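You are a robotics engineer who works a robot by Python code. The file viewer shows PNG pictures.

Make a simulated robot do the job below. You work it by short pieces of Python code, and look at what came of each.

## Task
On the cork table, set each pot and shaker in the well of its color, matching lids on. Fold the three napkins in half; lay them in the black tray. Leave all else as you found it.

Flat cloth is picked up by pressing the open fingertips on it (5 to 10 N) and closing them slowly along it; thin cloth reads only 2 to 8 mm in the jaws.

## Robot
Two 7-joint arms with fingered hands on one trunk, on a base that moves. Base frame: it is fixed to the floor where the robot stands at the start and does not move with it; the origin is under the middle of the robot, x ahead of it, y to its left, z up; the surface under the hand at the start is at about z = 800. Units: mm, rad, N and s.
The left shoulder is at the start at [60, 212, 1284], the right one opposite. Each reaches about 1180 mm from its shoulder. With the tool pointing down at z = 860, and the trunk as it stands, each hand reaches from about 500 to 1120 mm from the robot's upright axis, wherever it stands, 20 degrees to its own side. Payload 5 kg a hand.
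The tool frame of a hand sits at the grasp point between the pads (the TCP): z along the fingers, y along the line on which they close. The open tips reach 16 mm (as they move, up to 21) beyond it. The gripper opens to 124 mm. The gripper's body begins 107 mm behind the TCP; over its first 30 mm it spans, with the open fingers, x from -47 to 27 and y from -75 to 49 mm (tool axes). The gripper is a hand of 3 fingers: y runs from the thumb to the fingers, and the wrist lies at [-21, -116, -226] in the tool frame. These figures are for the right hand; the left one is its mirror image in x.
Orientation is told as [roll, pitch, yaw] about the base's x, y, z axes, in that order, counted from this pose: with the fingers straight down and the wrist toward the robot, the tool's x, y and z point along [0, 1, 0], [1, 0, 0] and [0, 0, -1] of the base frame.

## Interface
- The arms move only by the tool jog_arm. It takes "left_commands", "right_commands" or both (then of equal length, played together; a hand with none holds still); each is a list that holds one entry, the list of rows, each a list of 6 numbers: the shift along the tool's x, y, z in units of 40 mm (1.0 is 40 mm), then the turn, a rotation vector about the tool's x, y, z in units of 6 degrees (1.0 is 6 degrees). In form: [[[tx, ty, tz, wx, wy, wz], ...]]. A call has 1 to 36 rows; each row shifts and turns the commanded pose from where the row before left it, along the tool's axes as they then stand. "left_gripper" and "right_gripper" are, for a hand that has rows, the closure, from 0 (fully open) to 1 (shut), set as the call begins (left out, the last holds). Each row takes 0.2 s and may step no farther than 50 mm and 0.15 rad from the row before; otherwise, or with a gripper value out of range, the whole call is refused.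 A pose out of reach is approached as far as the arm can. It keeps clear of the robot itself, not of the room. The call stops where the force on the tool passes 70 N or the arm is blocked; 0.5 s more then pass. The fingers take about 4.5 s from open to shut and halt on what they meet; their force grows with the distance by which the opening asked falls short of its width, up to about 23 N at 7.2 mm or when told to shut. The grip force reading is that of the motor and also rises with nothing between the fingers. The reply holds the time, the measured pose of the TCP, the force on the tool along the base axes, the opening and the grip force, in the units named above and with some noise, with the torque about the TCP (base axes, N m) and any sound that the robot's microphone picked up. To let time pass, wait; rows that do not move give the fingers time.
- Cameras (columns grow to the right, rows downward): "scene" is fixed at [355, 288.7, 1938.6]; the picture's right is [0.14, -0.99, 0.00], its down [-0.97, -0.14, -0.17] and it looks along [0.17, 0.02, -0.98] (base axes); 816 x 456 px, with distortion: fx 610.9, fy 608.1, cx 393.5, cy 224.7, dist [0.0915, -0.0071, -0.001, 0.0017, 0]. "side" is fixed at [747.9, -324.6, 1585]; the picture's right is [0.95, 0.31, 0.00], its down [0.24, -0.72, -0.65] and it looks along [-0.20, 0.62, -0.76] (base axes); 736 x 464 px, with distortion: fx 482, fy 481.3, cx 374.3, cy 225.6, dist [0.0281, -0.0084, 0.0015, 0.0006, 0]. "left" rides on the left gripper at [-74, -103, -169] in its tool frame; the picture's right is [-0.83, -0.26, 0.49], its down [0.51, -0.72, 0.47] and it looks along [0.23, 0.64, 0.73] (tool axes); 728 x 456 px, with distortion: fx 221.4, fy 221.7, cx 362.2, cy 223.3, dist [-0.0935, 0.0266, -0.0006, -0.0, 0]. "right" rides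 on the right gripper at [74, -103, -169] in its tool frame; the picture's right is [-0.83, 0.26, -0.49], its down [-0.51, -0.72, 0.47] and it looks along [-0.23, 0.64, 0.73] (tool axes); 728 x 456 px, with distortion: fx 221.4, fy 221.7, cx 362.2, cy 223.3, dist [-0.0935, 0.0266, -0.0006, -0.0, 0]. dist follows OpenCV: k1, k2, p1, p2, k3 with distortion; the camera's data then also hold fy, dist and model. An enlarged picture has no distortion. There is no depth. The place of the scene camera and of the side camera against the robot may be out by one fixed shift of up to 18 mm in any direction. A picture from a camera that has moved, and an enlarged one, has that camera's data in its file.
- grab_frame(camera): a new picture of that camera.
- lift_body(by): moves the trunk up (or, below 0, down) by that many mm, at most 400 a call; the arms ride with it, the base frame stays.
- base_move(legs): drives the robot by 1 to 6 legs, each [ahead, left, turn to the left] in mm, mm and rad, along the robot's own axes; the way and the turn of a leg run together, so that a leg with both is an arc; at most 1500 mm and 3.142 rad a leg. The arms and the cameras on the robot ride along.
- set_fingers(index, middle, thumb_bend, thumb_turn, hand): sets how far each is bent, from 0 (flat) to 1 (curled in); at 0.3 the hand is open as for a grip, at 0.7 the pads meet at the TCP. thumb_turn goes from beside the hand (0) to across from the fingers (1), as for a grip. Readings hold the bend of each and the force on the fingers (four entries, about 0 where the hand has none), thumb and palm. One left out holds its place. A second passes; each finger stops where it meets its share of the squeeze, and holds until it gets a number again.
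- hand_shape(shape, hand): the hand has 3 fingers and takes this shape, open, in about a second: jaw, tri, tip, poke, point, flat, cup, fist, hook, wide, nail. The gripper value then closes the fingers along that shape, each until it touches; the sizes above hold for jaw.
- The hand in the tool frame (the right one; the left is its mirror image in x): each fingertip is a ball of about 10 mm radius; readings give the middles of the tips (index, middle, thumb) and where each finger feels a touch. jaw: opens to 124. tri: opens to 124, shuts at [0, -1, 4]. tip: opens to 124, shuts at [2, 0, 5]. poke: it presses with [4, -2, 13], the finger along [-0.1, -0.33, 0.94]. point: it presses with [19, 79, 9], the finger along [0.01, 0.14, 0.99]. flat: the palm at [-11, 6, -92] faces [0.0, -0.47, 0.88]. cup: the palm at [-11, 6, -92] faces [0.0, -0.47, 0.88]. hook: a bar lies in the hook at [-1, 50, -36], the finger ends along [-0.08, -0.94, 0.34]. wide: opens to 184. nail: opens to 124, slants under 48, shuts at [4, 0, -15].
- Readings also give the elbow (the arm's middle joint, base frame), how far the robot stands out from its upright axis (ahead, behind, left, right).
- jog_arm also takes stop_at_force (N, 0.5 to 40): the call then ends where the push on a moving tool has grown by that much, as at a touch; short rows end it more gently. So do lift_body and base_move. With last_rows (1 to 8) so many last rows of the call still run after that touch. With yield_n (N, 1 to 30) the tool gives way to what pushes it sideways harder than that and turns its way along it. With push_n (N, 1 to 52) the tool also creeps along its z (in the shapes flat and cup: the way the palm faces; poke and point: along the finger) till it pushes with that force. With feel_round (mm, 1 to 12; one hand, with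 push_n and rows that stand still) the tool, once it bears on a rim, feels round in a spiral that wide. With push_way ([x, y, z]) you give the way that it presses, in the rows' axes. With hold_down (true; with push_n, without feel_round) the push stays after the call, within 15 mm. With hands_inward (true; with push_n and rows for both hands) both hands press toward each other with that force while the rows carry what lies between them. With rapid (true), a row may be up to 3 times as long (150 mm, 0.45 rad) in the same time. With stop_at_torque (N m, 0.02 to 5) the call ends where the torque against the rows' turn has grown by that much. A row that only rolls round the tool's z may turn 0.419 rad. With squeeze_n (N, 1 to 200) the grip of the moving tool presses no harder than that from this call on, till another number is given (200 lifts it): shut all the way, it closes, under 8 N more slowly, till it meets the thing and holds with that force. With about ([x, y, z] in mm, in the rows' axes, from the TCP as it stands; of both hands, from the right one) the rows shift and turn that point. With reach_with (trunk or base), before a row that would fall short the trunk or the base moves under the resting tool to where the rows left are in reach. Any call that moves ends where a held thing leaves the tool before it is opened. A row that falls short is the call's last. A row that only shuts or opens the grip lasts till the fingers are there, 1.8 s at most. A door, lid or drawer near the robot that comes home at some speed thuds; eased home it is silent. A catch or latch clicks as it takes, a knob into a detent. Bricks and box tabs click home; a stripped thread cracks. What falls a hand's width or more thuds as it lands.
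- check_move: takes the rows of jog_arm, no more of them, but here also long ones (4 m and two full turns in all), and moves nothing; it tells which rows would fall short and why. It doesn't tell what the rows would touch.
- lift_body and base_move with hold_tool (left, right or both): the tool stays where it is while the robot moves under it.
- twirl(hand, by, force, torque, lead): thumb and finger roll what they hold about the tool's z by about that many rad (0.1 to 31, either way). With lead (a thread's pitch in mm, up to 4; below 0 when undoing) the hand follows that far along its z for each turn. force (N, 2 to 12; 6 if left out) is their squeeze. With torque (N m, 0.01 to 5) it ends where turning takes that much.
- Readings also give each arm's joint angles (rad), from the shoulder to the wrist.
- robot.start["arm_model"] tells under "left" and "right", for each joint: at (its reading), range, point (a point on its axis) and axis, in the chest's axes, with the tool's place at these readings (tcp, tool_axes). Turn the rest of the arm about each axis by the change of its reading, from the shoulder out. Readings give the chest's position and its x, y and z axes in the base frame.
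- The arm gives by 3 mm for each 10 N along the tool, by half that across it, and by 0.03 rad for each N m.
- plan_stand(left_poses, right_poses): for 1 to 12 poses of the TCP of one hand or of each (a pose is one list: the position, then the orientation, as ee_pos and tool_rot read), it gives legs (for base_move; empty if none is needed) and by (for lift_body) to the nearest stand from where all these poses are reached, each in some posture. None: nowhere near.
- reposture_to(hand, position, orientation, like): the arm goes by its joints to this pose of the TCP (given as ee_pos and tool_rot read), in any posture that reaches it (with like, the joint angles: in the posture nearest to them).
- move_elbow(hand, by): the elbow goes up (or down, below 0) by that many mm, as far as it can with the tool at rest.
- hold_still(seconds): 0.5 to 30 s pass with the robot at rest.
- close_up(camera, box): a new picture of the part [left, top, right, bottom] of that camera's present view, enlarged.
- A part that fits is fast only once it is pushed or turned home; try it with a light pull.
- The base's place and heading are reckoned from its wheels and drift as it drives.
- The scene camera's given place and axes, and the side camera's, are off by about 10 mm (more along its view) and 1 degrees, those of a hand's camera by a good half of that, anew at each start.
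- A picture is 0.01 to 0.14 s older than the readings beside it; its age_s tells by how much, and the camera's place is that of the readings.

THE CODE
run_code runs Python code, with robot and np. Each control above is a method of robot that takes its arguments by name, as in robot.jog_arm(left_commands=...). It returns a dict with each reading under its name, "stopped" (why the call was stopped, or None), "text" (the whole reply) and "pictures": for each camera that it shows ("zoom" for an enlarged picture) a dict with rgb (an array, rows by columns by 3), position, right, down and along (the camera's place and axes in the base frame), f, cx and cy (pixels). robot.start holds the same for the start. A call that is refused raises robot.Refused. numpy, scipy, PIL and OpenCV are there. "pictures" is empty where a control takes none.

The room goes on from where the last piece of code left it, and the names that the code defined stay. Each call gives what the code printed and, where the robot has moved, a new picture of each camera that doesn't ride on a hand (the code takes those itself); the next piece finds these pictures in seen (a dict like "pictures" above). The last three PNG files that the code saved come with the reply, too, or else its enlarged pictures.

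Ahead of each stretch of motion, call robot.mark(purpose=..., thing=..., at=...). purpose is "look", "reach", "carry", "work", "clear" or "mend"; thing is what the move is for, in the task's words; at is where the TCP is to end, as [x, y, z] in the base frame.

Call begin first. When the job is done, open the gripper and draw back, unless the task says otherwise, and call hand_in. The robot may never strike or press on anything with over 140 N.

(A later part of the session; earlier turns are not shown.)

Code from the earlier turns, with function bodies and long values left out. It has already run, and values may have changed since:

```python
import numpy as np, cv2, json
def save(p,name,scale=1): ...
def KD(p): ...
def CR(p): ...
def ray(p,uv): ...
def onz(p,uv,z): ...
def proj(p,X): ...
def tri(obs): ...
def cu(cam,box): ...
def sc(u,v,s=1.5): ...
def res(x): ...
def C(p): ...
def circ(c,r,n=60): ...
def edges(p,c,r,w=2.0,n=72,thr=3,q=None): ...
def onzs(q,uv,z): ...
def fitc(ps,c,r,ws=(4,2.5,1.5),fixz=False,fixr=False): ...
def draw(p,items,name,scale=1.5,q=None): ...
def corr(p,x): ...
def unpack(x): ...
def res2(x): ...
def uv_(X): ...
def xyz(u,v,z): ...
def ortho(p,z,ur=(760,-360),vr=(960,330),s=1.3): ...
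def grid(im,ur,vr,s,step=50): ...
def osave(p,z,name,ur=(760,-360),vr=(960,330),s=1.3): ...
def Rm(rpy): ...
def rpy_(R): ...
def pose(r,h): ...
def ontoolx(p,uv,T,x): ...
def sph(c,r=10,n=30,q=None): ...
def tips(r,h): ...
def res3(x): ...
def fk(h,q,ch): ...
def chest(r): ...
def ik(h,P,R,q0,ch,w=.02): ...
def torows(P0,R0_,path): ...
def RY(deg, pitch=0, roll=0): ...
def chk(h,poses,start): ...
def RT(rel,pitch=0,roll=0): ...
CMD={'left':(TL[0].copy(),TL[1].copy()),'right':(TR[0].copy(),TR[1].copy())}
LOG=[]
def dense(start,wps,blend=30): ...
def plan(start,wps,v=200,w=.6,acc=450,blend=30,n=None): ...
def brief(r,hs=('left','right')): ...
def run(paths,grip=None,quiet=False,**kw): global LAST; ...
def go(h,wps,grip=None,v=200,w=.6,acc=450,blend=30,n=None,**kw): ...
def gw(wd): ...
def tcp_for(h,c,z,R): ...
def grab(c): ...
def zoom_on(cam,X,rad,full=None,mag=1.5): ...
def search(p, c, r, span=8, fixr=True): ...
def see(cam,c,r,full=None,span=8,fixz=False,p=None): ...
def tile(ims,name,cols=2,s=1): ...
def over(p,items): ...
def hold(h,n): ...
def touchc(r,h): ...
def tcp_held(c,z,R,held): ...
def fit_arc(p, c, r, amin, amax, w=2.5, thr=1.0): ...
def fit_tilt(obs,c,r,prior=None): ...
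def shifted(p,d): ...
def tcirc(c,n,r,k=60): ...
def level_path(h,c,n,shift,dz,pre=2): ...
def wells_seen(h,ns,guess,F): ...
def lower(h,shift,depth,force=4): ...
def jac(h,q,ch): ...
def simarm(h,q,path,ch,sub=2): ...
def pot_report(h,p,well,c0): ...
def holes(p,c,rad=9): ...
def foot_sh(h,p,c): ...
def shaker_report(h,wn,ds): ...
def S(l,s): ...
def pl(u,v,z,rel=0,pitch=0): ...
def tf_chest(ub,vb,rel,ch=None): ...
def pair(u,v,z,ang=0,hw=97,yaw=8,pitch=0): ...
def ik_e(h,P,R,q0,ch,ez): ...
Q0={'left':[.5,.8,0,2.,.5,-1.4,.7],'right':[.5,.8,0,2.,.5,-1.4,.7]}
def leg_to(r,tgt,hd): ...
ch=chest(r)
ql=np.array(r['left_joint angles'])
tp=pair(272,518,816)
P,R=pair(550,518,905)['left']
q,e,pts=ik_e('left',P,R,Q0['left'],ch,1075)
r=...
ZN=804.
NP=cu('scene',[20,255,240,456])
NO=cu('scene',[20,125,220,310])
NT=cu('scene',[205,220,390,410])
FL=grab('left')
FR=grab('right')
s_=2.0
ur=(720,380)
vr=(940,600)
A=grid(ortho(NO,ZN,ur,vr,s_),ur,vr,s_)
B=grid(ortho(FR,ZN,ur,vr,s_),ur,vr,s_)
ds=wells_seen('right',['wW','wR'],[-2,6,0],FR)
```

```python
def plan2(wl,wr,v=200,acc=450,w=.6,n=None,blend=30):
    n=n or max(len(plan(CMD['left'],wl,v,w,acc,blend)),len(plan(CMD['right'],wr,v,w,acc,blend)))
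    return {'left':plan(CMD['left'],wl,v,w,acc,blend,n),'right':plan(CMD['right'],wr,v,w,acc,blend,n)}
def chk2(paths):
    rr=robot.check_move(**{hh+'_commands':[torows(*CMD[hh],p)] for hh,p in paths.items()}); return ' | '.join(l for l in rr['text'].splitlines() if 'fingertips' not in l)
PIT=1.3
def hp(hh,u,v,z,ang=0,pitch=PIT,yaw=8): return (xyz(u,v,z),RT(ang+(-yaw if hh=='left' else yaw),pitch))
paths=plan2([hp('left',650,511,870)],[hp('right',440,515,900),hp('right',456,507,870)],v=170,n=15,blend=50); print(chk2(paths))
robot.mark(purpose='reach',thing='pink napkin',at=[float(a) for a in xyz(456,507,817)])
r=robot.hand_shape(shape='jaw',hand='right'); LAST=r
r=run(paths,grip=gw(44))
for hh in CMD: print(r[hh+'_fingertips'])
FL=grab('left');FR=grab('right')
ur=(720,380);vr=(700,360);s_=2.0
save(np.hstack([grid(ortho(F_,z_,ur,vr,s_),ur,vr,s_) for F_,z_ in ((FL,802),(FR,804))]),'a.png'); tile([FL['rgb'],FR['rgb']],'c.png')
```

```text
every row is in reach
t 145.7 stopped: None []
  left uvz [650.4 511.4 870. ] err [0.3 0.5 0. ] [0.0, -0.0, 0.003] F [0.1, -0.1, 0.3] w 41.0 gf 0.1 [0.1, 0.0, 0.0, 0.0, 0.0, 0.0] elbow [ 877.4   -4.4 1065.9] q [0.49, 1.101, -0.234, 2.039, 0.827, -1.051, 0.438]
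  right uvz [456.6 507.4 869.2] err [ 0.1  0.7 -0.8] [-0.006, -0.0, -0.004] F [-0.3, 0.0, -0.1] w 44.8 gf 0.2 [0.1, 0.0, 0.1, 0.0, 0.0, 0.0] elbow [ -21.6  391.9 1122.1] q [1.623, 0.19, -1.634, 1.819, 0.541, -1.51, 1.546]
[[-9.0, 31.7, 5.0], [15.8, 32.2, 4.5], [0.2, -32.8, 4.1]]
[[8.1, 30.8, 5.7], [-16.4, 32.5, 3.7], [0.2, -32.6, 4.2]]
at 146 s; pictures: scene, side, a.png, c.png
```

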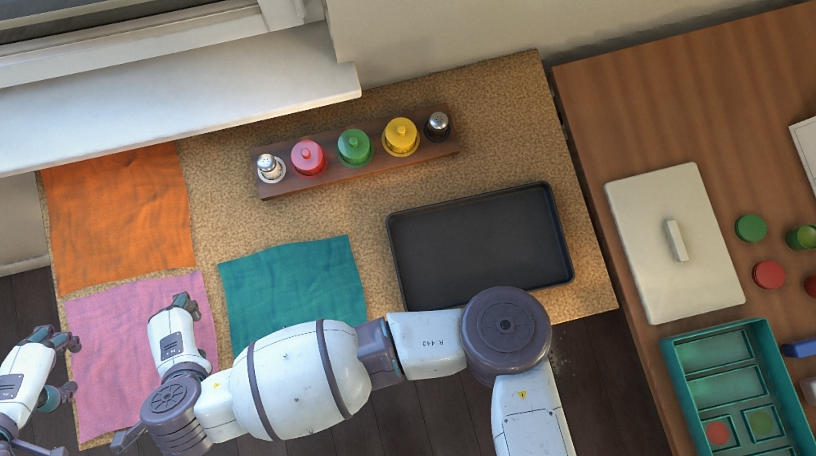

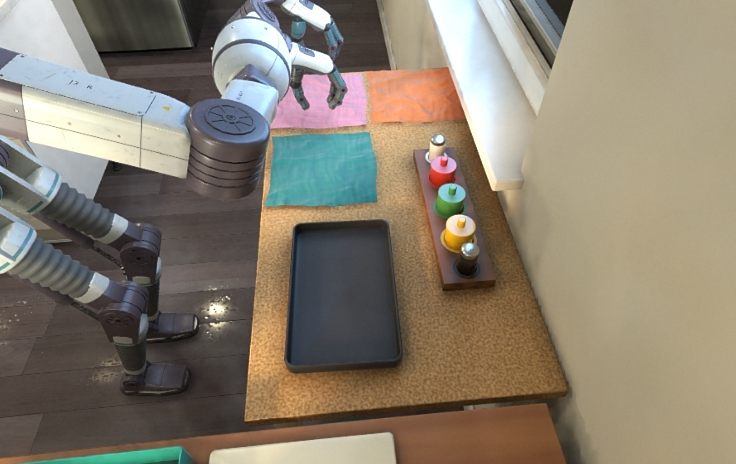

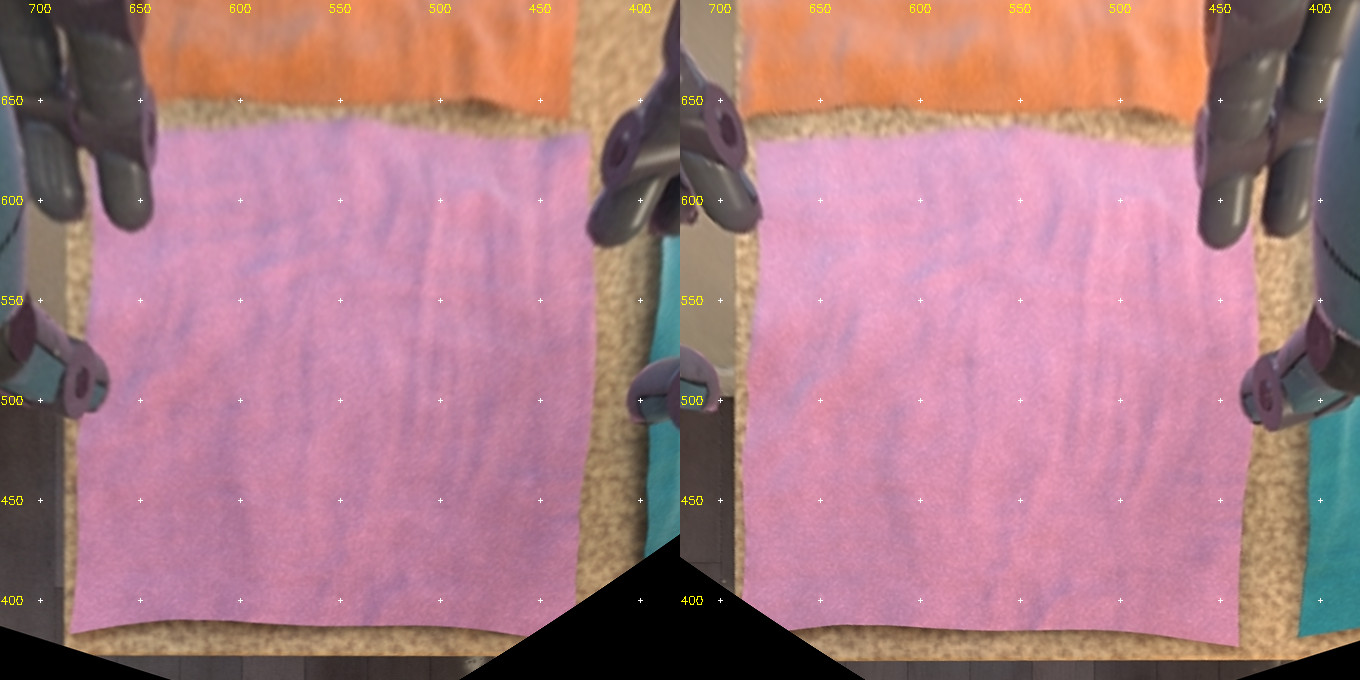

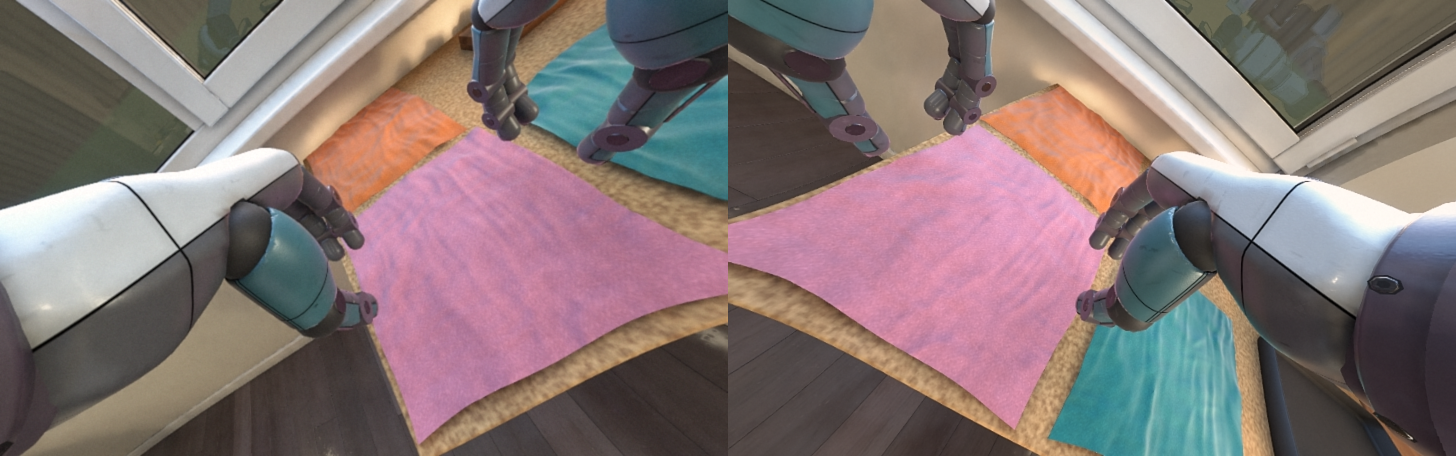

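```python
paths=plan2([hp('left',650,511.6,845),hp('left',650,511.6,822)],[hp('right',460,504,845),hp('right',460,504,824.5)],v=90,acc=300,blend=15)
r=run(paths)
robot.mark(purpose='work',thing='pink napkin',at=[float(a) for a in xyz(460,504,817)])
r=run({hh:hold(hh,6) for hh in CMD},push_n=7)
for hh in CMD: print(r[hh+'_fingertips'],r.get(hh+'_touch'),r.get(hh+'_mean force'))
print(r['text'].splitlines()[-1])
FL=grab('left');FR=grab('right'); tile([FL['rgb'],FR['rgb']],'c.png')
```

```text
t 147.0 stopped: None []
  left uvz [650.2 511.5 821.9] err [-0.2  0.2 -0.1] [0.0, -0.0, 0.003] F [0.1, 0.5, 0.0] w 41.0 gf 0.0 [0.1, 0.1, 0.0, 0.0, 0.0, 0.0] elbow [ 866.3  -11.5 1045.1] q [0.457, 1.056, -0.267, 1.986, 0.77, -0.99, 0.421]
  right uvz [460.1 503.8 823.7] err [-0.2 -0.  -0.8] [-0.006, -0.0, -0.004] F [-0.2, -0.1, 0.0] w 44.8 gf 0.1 [0.1, 0.0, 0.0, 0.0, 0.0, 0.1] elbow [ -15.5  384.9 1102.2] q [1.58, 0.178, -1.682, 1.772, 0.489, -1.461, 1.573]
t 148.5 stopped: None []
  left uvz [649.4 510.8 812.6] err [-0.5 -0.8 -9.4] [-0.001, 0.004, 0.003] F [0.0, 0.4, 5.9] w 45.6 gf 0.1 [0.0, 0.0, 0.0, 0.1, 4.6, 0.0] elbow [ 863.5  -10.7 1039.9] q [0.457, 1.044, -0.278, 1.972, 0.759, -0.981, 0.414]
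  right uvz [460.1 503.7 817.1] err [-0.3 -0.  -7.4] [-0.007, 0.004, -0.002] F [-0.9, -0.7, 6.2] w 45.2 gf 0.1 [0.0, 0.0, 0.1, 0.0, 5.9, 0.0] elbow [ -15.5  382.6 1097.1] q [1.569, 0.178, -1.682, 1.761, 0.485, -1.45, 1.567]
[[-9.0, 31.7, 5.0], [15.8, 32.2, 4.5], [-0.1, -33.1, 3.4]] [None, None, [-4.5, -37.8, 15.6]] [0.07, 0.4, 2.94]
[[8.1, 30.8, 5.7], [-16.4, 32.5, 3.7], [-0.2, -32.9, 2.7]] [None, None, [4.6, -37.0, 16.0]] [-0.47, -0.28, 3.57]
chest axes: [[0.8462, 0.3673, -0.3862], [-0.398, 0.9174, 0.0004], [0.3544, 0.1534, 0.9224]]
at 149 s; pictures: scene, side, c.png
```

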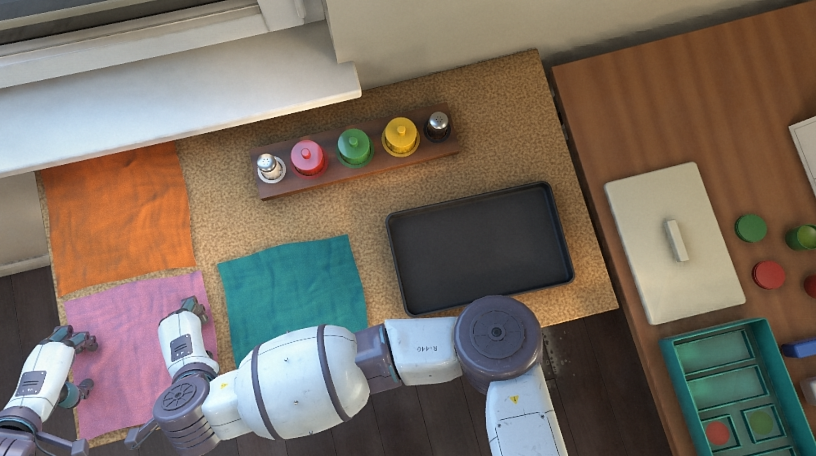

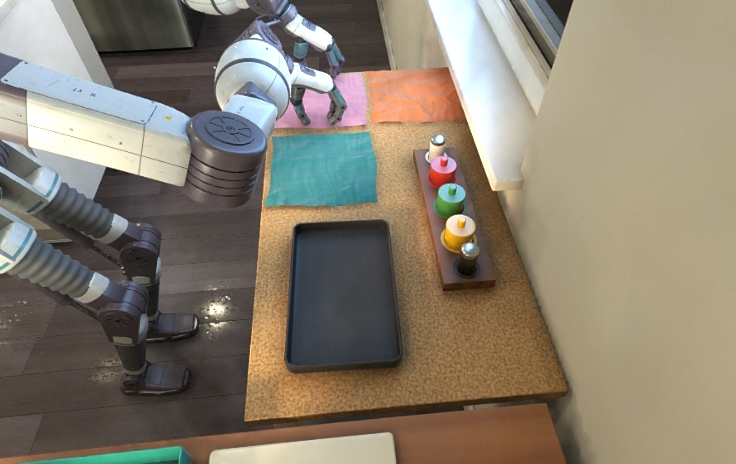

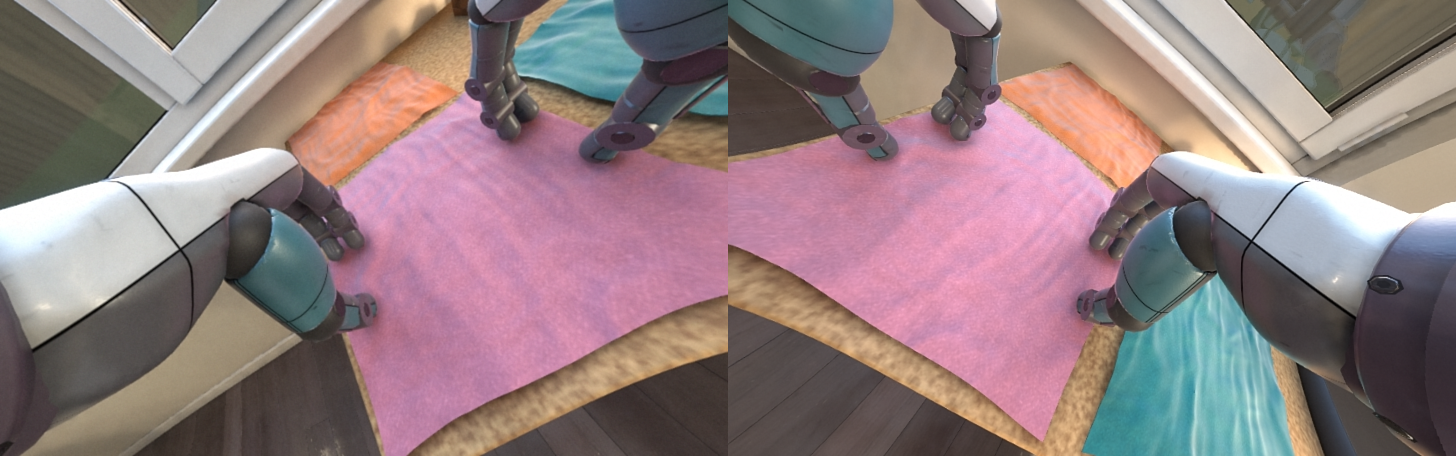

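```python
def about(P0,R_,pt,Rn):  # new pose with the tool point pt kept in place
    return (P0+R_@pt-Rn@pt,Rn)
paths={}
for hh in CMD:
    P0,R_=CMD[hh]; paths[hh]=[about(P0,R_,np.array([0,-37,16.]),hp(hh,0,0,0,pitch=p_)[1]) for p_ in (.3,-.9,-1.8,-2.3,-2.3,-2.3)]
r=run(paths,push_n=7)
for hh in CMD: print(r[hh+'_fingertips'],r.get(hh+'_touch'),r.get(hh+'_mean force'),r[hh+'_torque'])
FL=grab('left');FR=grab('right')
tile([zoom_on('left',pose(r,'right')[0],35,FL)['rgb'],zoom_on('right',pose(r,'left')[0],35,FR)['rgb']],'c.png')
```

```text
t 150.2 stopped: None []
  left uvz [649.  512.8 813.4] err [1.  0.1 3.1] [-0.001, -0.011, 0.0] F [0.3, -0.8, 7.2] w 43.3 gf 0.1 [1.2, 0.0, 0.1, 0.0, 0.1, 0.0] elbow [ 861.6    1.7 1039.1] q [0.51, 1.037, -0.305, 1.95, 0.799, -1.038, 0.391]
  right uvz [459.9 505.3 817.8] err [ 0.8 -0.1  3. ] [0.011, -0.005, -0.001] F [-0.7, -2.3, 8.3] w 44.5 gf 0.0 [3.9, 0.1, 0.0, 0.1, 0.0, 0.1] elbow [ -16.5  382.3 1097.1] q [1.567, 0.18, -1.66, 1.74, 0.538, -1.435, 1.536]
[[-7.7, 30.2, 5.4], [15.8, 32.2, 4.5], [0.1, -32.4, 3.4]] [[-13.0, 33.3, 16.8], None, None] [0.95, -1.01, 7.28] [-0.08, -0.23, -0.07]
[[8.9, 30.2, 4.6], [-16.4, 32.5, 3.7], [-0.2, -32.9, 2.7]] [[14.8, 31.8, 16.9], None, None] [-0.53, -1.36, 8.99] [0.19, -0.24, -0.06]
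at 150 s; pictures: scene, side, c.png
```

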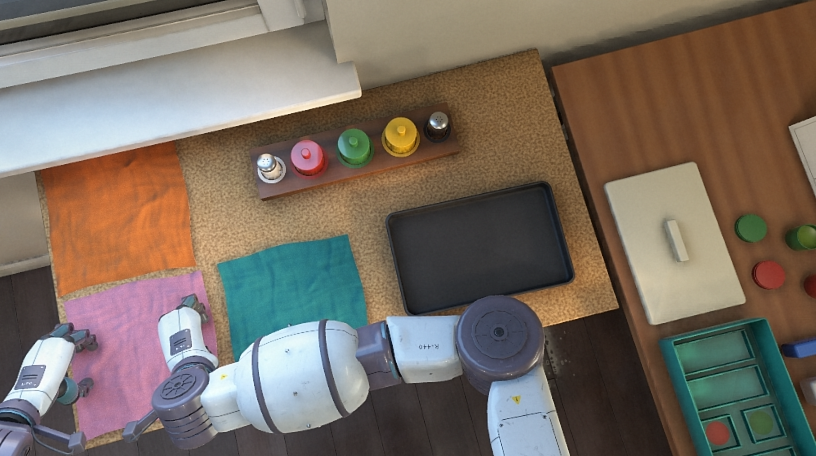

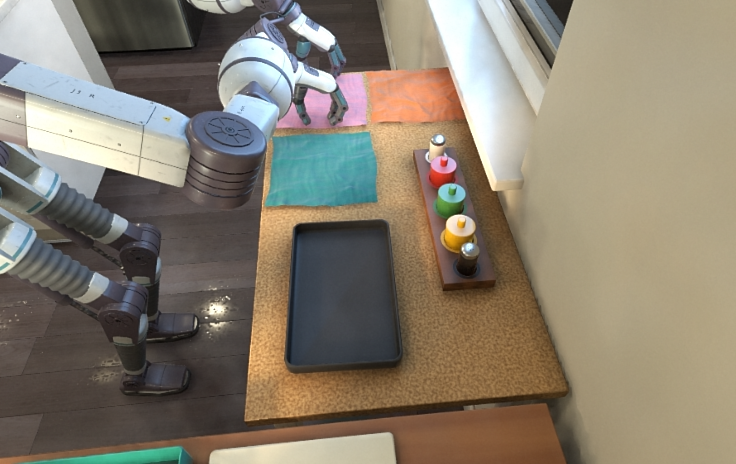

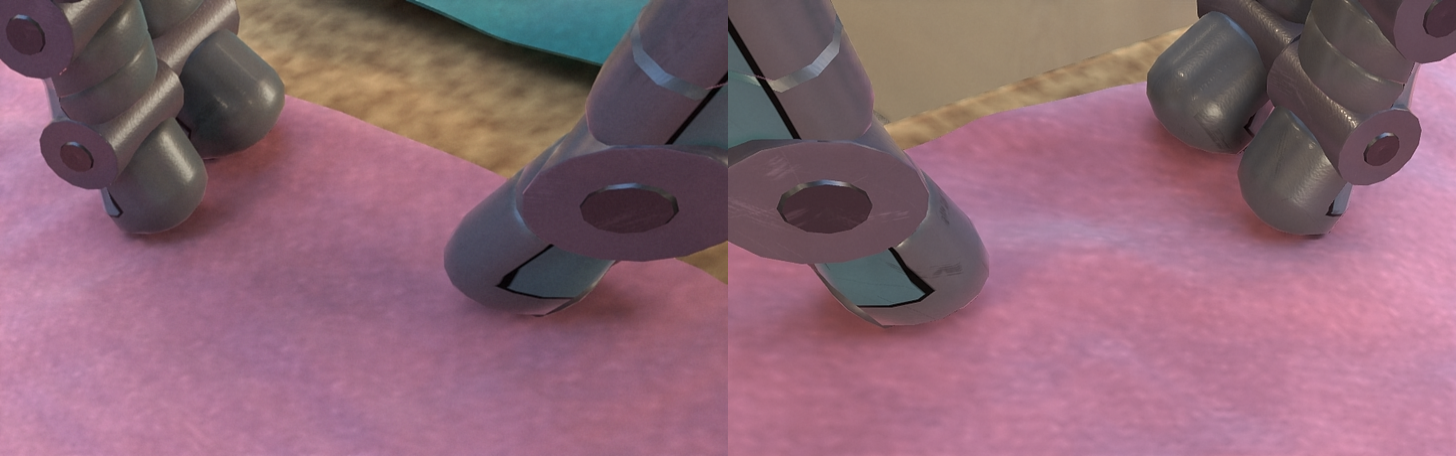

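```python
paths={}
for hh in CMD:
    P0,R_=CMD[hh]; paths[hh]=[about(P0,R_,np.array([0,32,17.]),hp(hh,0,0,0,pitch=p_)[1]) for p_ in (-1.3,-.3,.2,.2,.2)]
r=run(paths,push_n=7)
for hh in CMD: print(r[hh+'_fingertips'],r.get(hh+'_touch'),r.get(hh+'_mean force'),r[hh+'_torque'],uv_(pose(r,hh)[1][:,2]*57.3))
```

```text
t 151.7 stopped: None []
  left uvz [649.8 511.5 812.4] err [-0.8  0.4  0.4] [0.0, -0.0, -0.001] F [1.0, 0.0, 8.0] w 44.1 gf 0.1 [2.3, 0.1, 0.1, 0.1, 3.8, 0.0] elbow [ 863.    -6.6 1040. ] q [0.475, 1.044, -0.288, 1.963, 0.777, -0.998, 0.401]
  right uvz [460.4 503.8 817.2] err [-0.9  0.3  0.8] [0.004, 0.007, 0.002] F [-0.2, -0.7, 8.6] w 43.7 gf 0.0 [0.0, 0.0, 0.0, 0.1, 6.9, 0.0] elbow [ -17.3  381.8 1095. ] q [1.564, 0.182, -1.67, 1.756, 0.499, -1.44, 1.553]
[[-8.1, 31.6, 4.8], [15.8, 32.2, 4.5], [0.1, -32.4, 3.4]] [[-14.3, 33.8, 16.6], None, [-4.4, -37.5, 16.5]] [0.69, -0.15, 7.2] [-0.09, 0.14, 0.04] [ -0.    0.2 -57.3]
[[8.2, 34.2, 5.2], [-16.4, 32.5, 3.7], [-0.3, -31.8, 3.8]] [None, None, [5.2, -37.0, 16.8]] [-1.21, -1.07, 7.92] [-0.08, 0.17, 0.02] [  0.4  -0.1 -57.3]
at 152 s; pictures: scene, side
```

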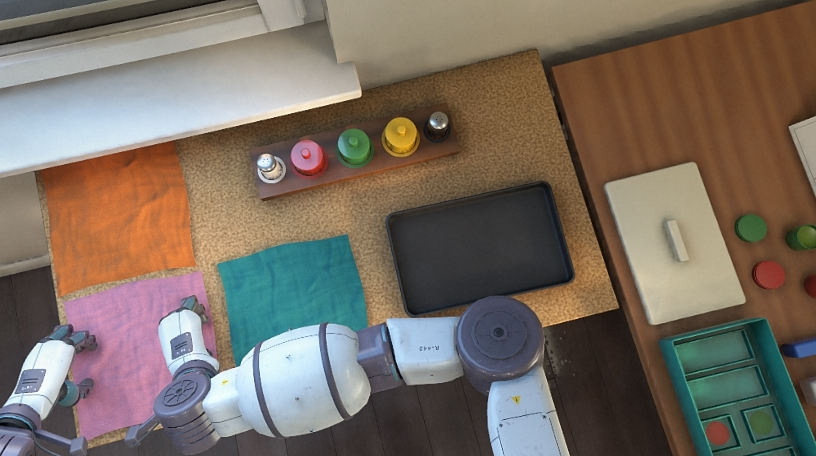

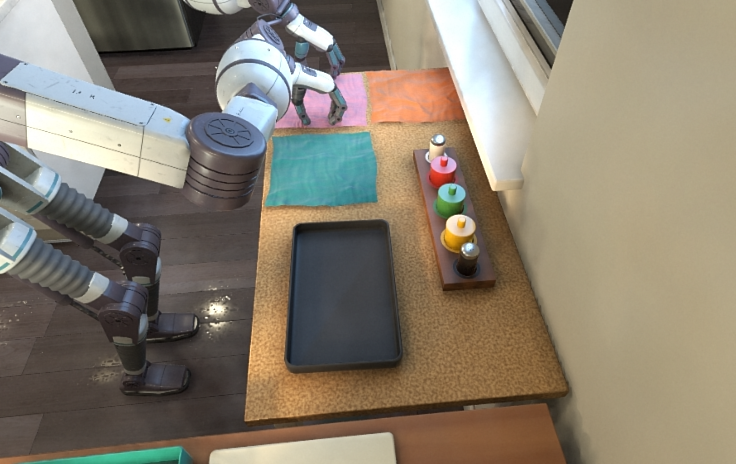

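```python
paths={}
for hh,pp0 in (('left',-.1),('right',-.4)):
    P0,R_=CMD[hh]; paths[hh]=[about(P0,R_,np.array([0,0,17.]),hp(hh,0,0,0,pitch=pp0)[1])]*13
r=run(paths,grip=1,push_n=7,squeeze_n=20)
for hh in CMD: print(r[hh+'_fingertips'],r.get(hh+'_touch'),r.get(hh+'_mean force'),r[hh+'_torque'])
FL=grab('left');FR=grab('right')
tile([FL['rgb'],FR['rgb'],zoom_on('left',pose(r,'right')[0],45,FL)['rgb'],zoom_on('right',pose(r,'left')[0],45,FR)['rgb']],'c.png')
ps=cu('side',[255,50,400,145]);ps['cam']='side'; save(ps,'b.png',1.4)
```

```text
t 154.6 stopped: None []
  left uvz [648.7 512.5 812.9] err [ 1.2 -0.6  0.5] [0.0, -0.002, -0.0] F [2.7, -2.3, 7.3] w 0.0 gf 20.2 [1.3, 0.0, 0.0, 0.0, 5.3, 0.1] elbow [ 861.9   -4.5 1038.9] q [0.48, 1.04, -0.29, 1.962, 0.778, -1.004, 0.4]
  right uvz [460.6 505.3 817.4] err [1.1 0.7 0.2] [0.004, -0.001, 0.002] F [0.6, 2.2, 4.9] w 0.0 gf 20.2 [0.1, 0.1, 0.1, 0.0, 0.0, 0.0] elbow [ -16.5  382.2 1096. ] q [1.564, 0.18, -1.667, 1.751, 0.503, -1.442, 1.548]
[[-3.0, 7.1, 5.7], [15.6, 0.0, 4.0], [2.0, -10.0, 4.3]] [[-6.8, 12.4, 17.0], None, [-1.7, -14.8, 16.1]] [2.86, 0.17, 7.05] [-0.06, 0.03, 0.04]
[[7.3, 10.3, 5.6], [-15.1, -0.1, 3.4], [1.6, -1.7, 1.8]] None [0.3, 1.05, 6.78] [0.03, -0.08, -0.04]
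at 155 s; pictures: scene, side, c.png, b.png
```

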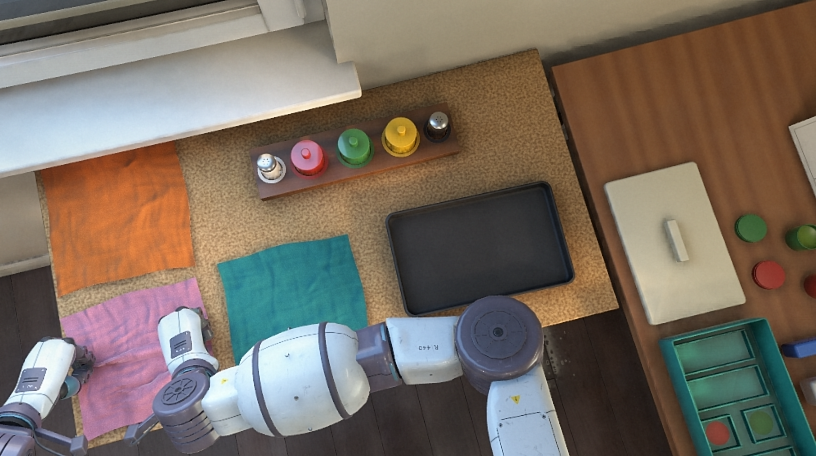

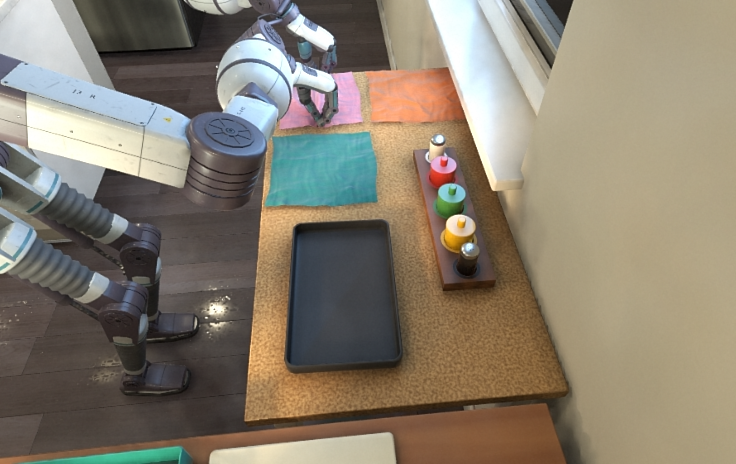

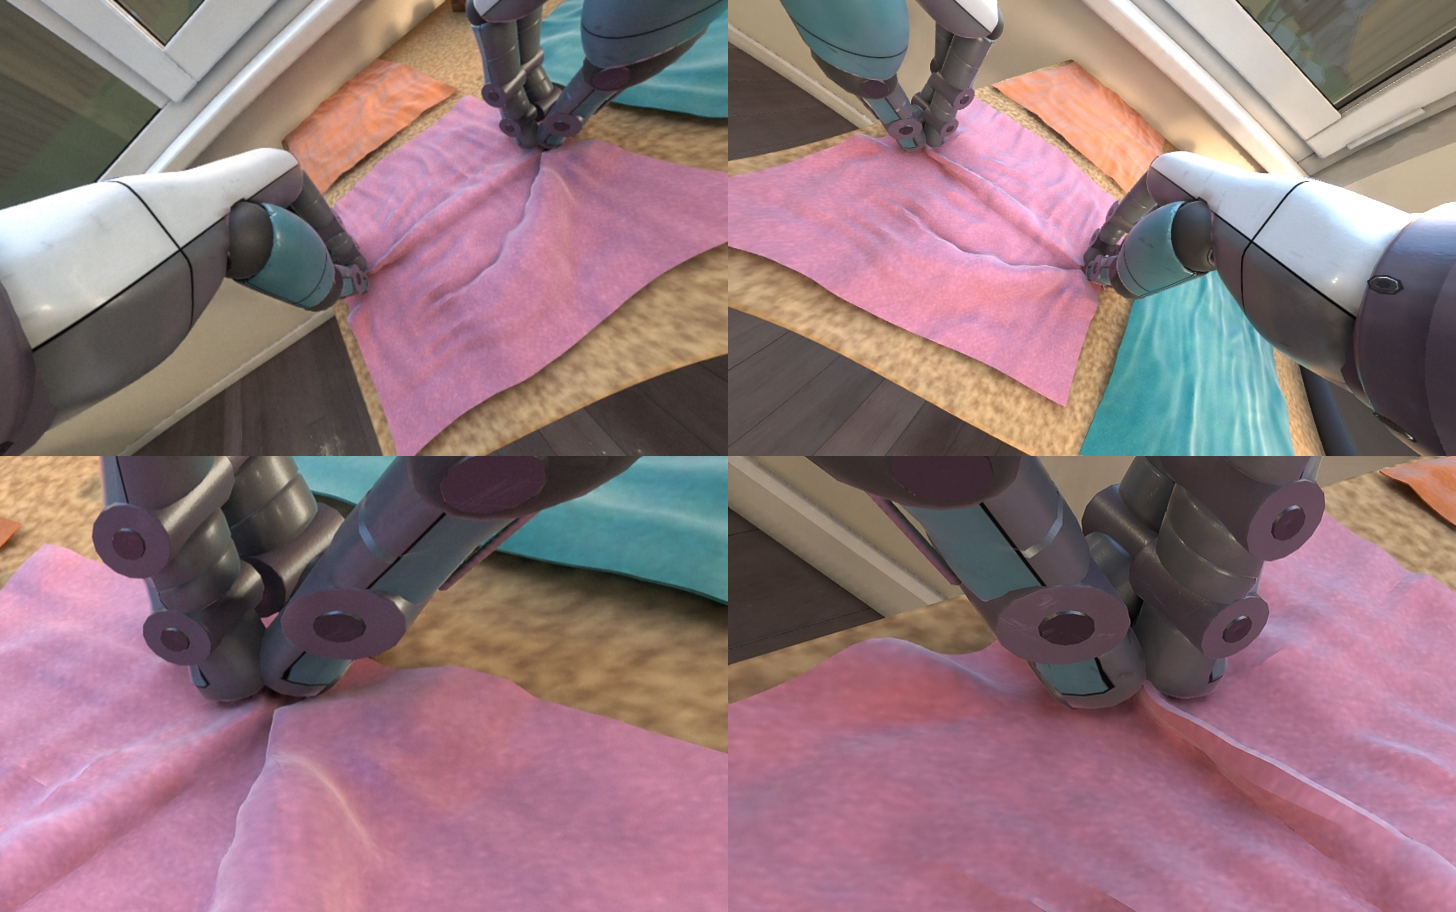

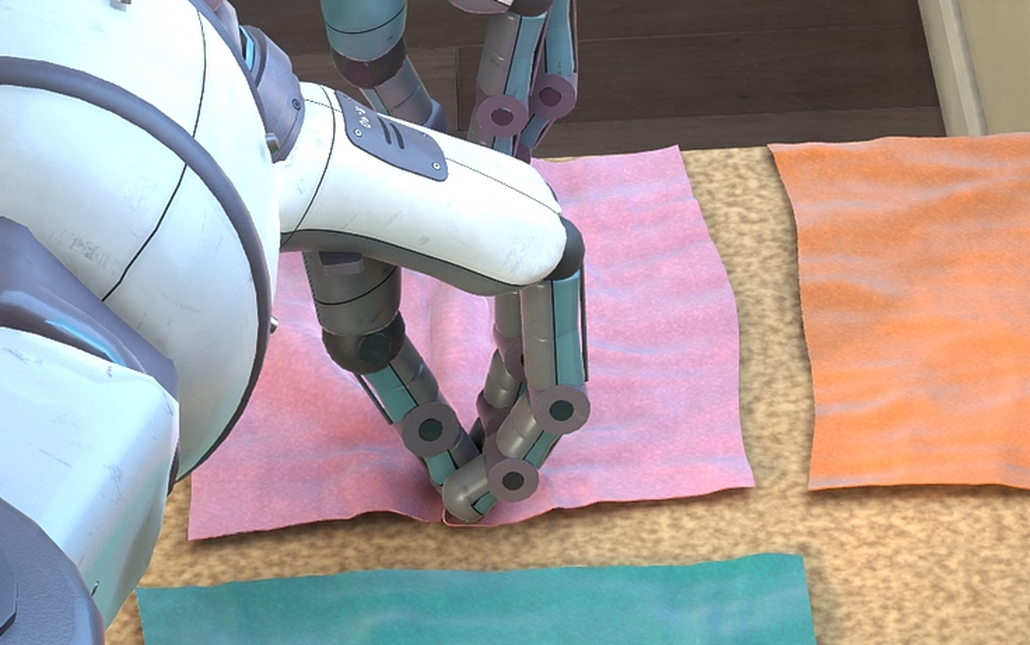

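```python
print(LAST['t'],{hh:uv_(CMD[hh][0]) for hh in CMD})
ur=(720,380);vr=(700,360);s_=2.0
A=np.hstack([grid(ortho(F_,z_,ur,vr,s_),ur,vr,s_) for F_,z_ in ((FL,800),(FR,804))]); save(A,'a.png')
robot.mark(purpose='work',thing='pink napkin',at=[float(a) for a in CMD['right'][0]+[0,0,150]])
paths=plan2([(CMD['left'][0]+[0,0,45],CMD['left'][1])],[(CMD['right'][0]+[0,0,41],CMD['right'][1])],v=45,acc=120)
r=run(paths)
for hh in CMD: print(r[hh+'_fingertips'],r.get(hh+'_touch'))
FL=grab('left');FR=grab('right')
tile([FL['rgb'],FR['rgb'],zoom_on('left',pose(r,'right')[0]-[0,0,15],55,FL)['rgb'],zoom_on('right',pose(r,'left')[0]-[0,0,15],55,FR)['rgb']],'c.png')
ps=cu('side',[255,40,400,145]);ps['cam']='side'; save(ps,'b.png',1.4)
```

```text
154.6 {'left': array([648.7, 512.5, 812.9]), 'right': array([460.6, 505.3, 817.4])}
t 156.5 stopped: None []
  left uvz [650.2 512.3 853.2] err [-0.7  1.3 -4.7] [0.002, 0.002, -0.001] F [0.1, 0.1, -0.1] w 0.0 gf 20.1 [0.1, 0.1, 0.0, 0.0, 0.1, 0.0] elbow [ 872.2   -0.2 1057.2] q [0.508, 1.08, -0.262, 2.011, 0.827, -1.063, 0.417]
  right uvz [460.1 504.9 854.9] err [-0.2 -0.6 -3.5] [-0.0, 0.0, 0.002] F [-0.3, -0.3, -0.1] w 0.0 gf 2.9 [0.0, 0.0, 0.0, 0.0, 0.1, 0.1] elbow [ -18.7  389.9 1113. ] q [1.606, 0.185, -1.632, 1.794, 0.553, -1.492, 1.534]
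[[-3.0, 7.1, 5.7], [15.6, 0.0, 4.0], [1.7, -9.6, 4.3]] None
[[8.8, 10.7, 5.2], [-16.0, 3.7, 3.9], [0.5, -3.5, 1.8]] None
at 156 s; pictures: scene, side, a.png, c.png, b.png
```

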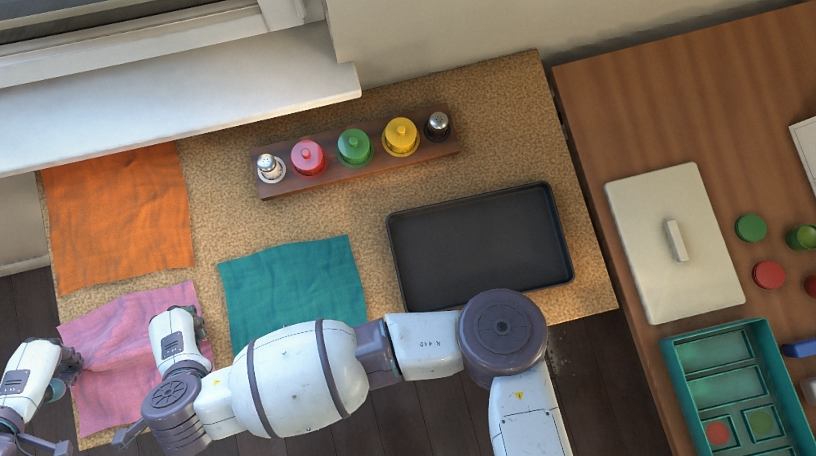

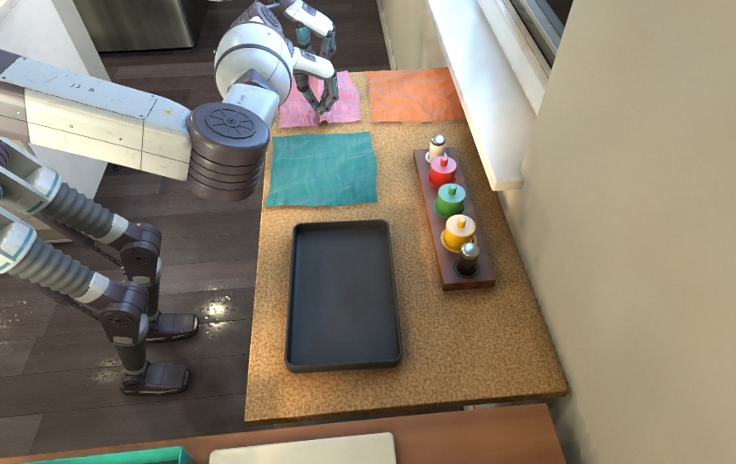

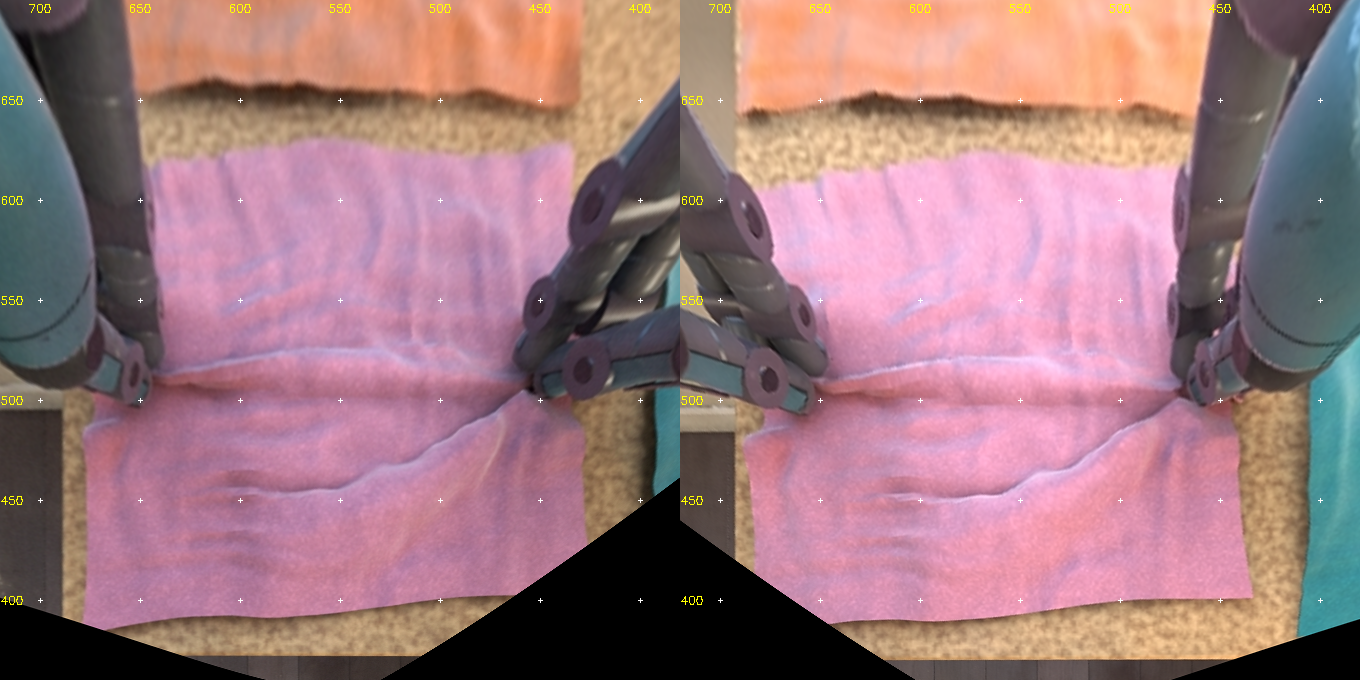

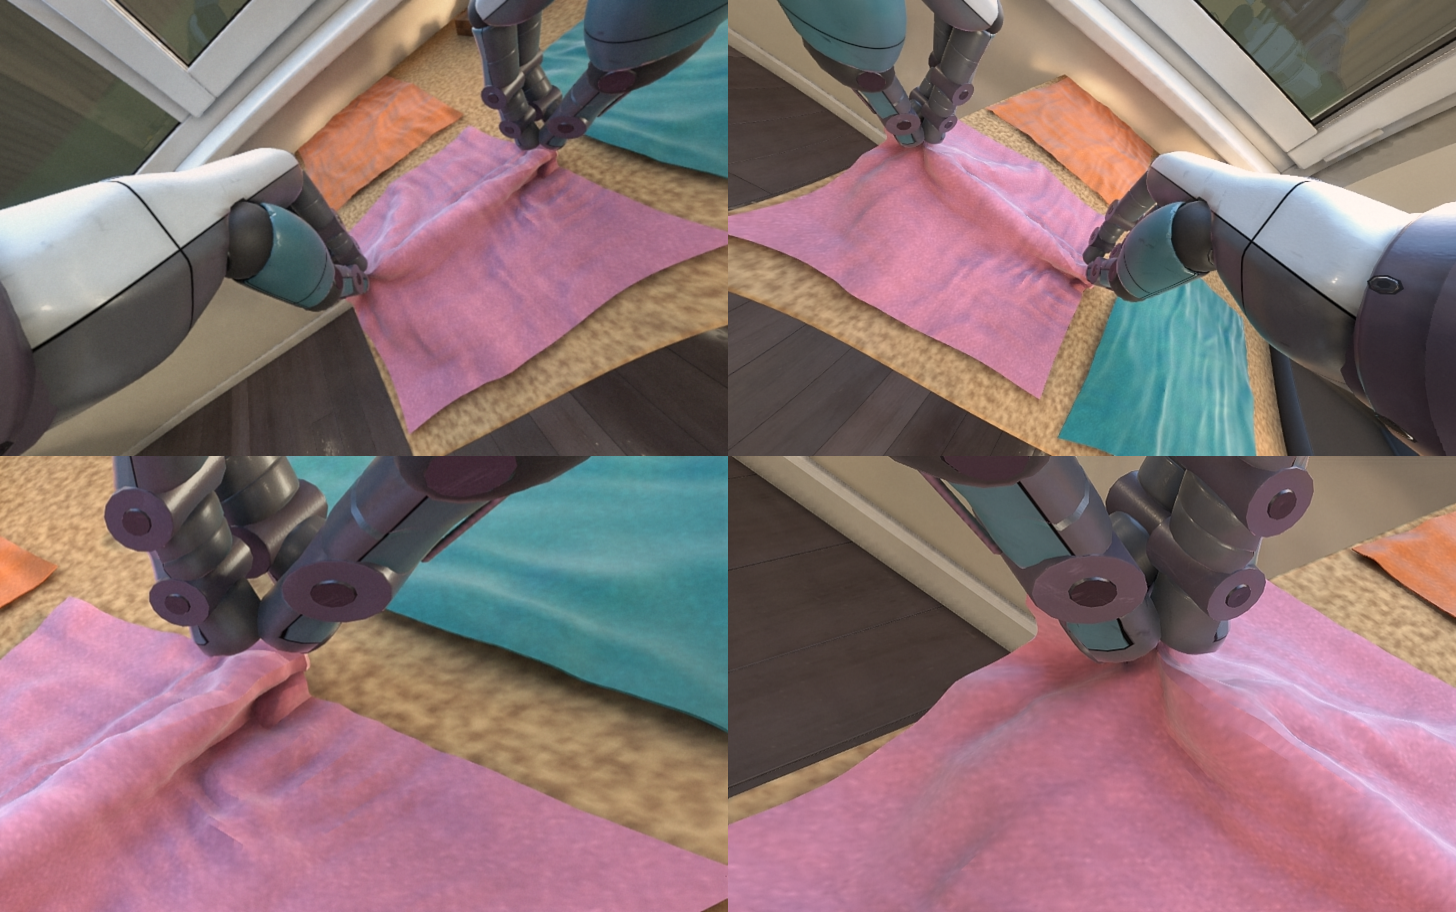

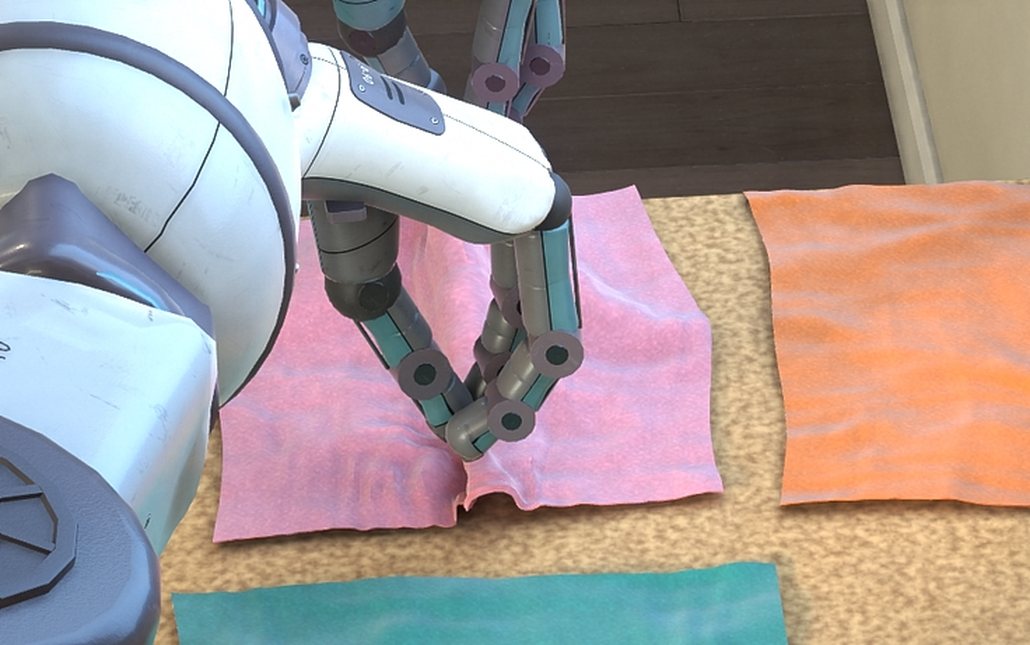

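```python
r=LAST; print(r['t']); print(r['text'])
FL=grab('left');FR=grab('right'); Tr=pose(r,'right')[0]
a=zoom_on('left',Tr-[0,0,20],30,FL); b=zoom_on('right',Tr-[0,0,20],30,FR); c=zoom_on('side',Tr-[0,0,20],30)
save(a,'a.png',1.5);save(b,'b.png',1.5);save(c,'c.png',1.5)
```

```text
156.5
t: 156.5
left_ee_pos: [215.7, 799.2, 853.2]
left_tool_rot: [0.002, 0.003, 0.263]
left_wrist_force: [0.1, 0.1, -0.1]
left_torque: [-0.02, -0.01, -0.01]
left_grip_width: 0.0
left_gripper_force: 20.1
left_shape: jaw
left_bend: [0.67, 0.72, 0.7, 1.0]
left_finger forces: [0.1, 0.1, 0.0, 0.0, 0.1, 0.0]
left_fingertips: [[-3.0, 7.1, 5.7], [15.6, 0.0, 4.0], [1.7, -9.6, 4.3]]
left_joint angles: [0.508, 1.08, -0.262, 2.011, 0.827, -1.063, 0.417]
left_elbow: [-342.9, 802.0, 1057.2]
right_ee_pos: [283.5, 621.5, 854.9]
right_tool_rot: [0.0, 0.007, 0.545]
right_wrist_force: [-0.3, -0.3, -0.1]
right_torque: [0.04, -0.05, -0.01]
right_grip_width: 0.0
right_gripper_force: 2.9
right_shape: jaw
right_bend: [0.69, 0.71, 0.7, 1.0]
right_finger forces: [0.0, 0.0, 0.0, 0.0, 0.1, 0.1]
right_fingertips: [[8.8, 10.7, 5.2], [-16.0, 3.7, 3.9], [0.5, -3.5, 1.8]]
right_joint angles: [1.606, 0.185, -1.632, 1.794, 0.553, -1.492, 1.534]
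right_elbow: [365.9, 136.0, 1113.0]
left joints allow a turn about the tool's z of: [3.491, -1.396]
right joints allow a turn about the tool's z of: [1.571, -4.189]
trunk travel left (down, up): [-476.0, 88.0]
robot x, y, heading: [-204.2, 177.2, 0.407]
stands out: [690.0, 260.0, 730.0, 330.0]
chest position: [-164.5, 194.0, 1292.8]
chest axes: [[0.8452, 0.3667, -0.3889], [-0.398, 0.9174, 0.0], [0.3568, 0.1548, 0.9213]]
at 156 s; pictures: a.png, b.png, c.png
```

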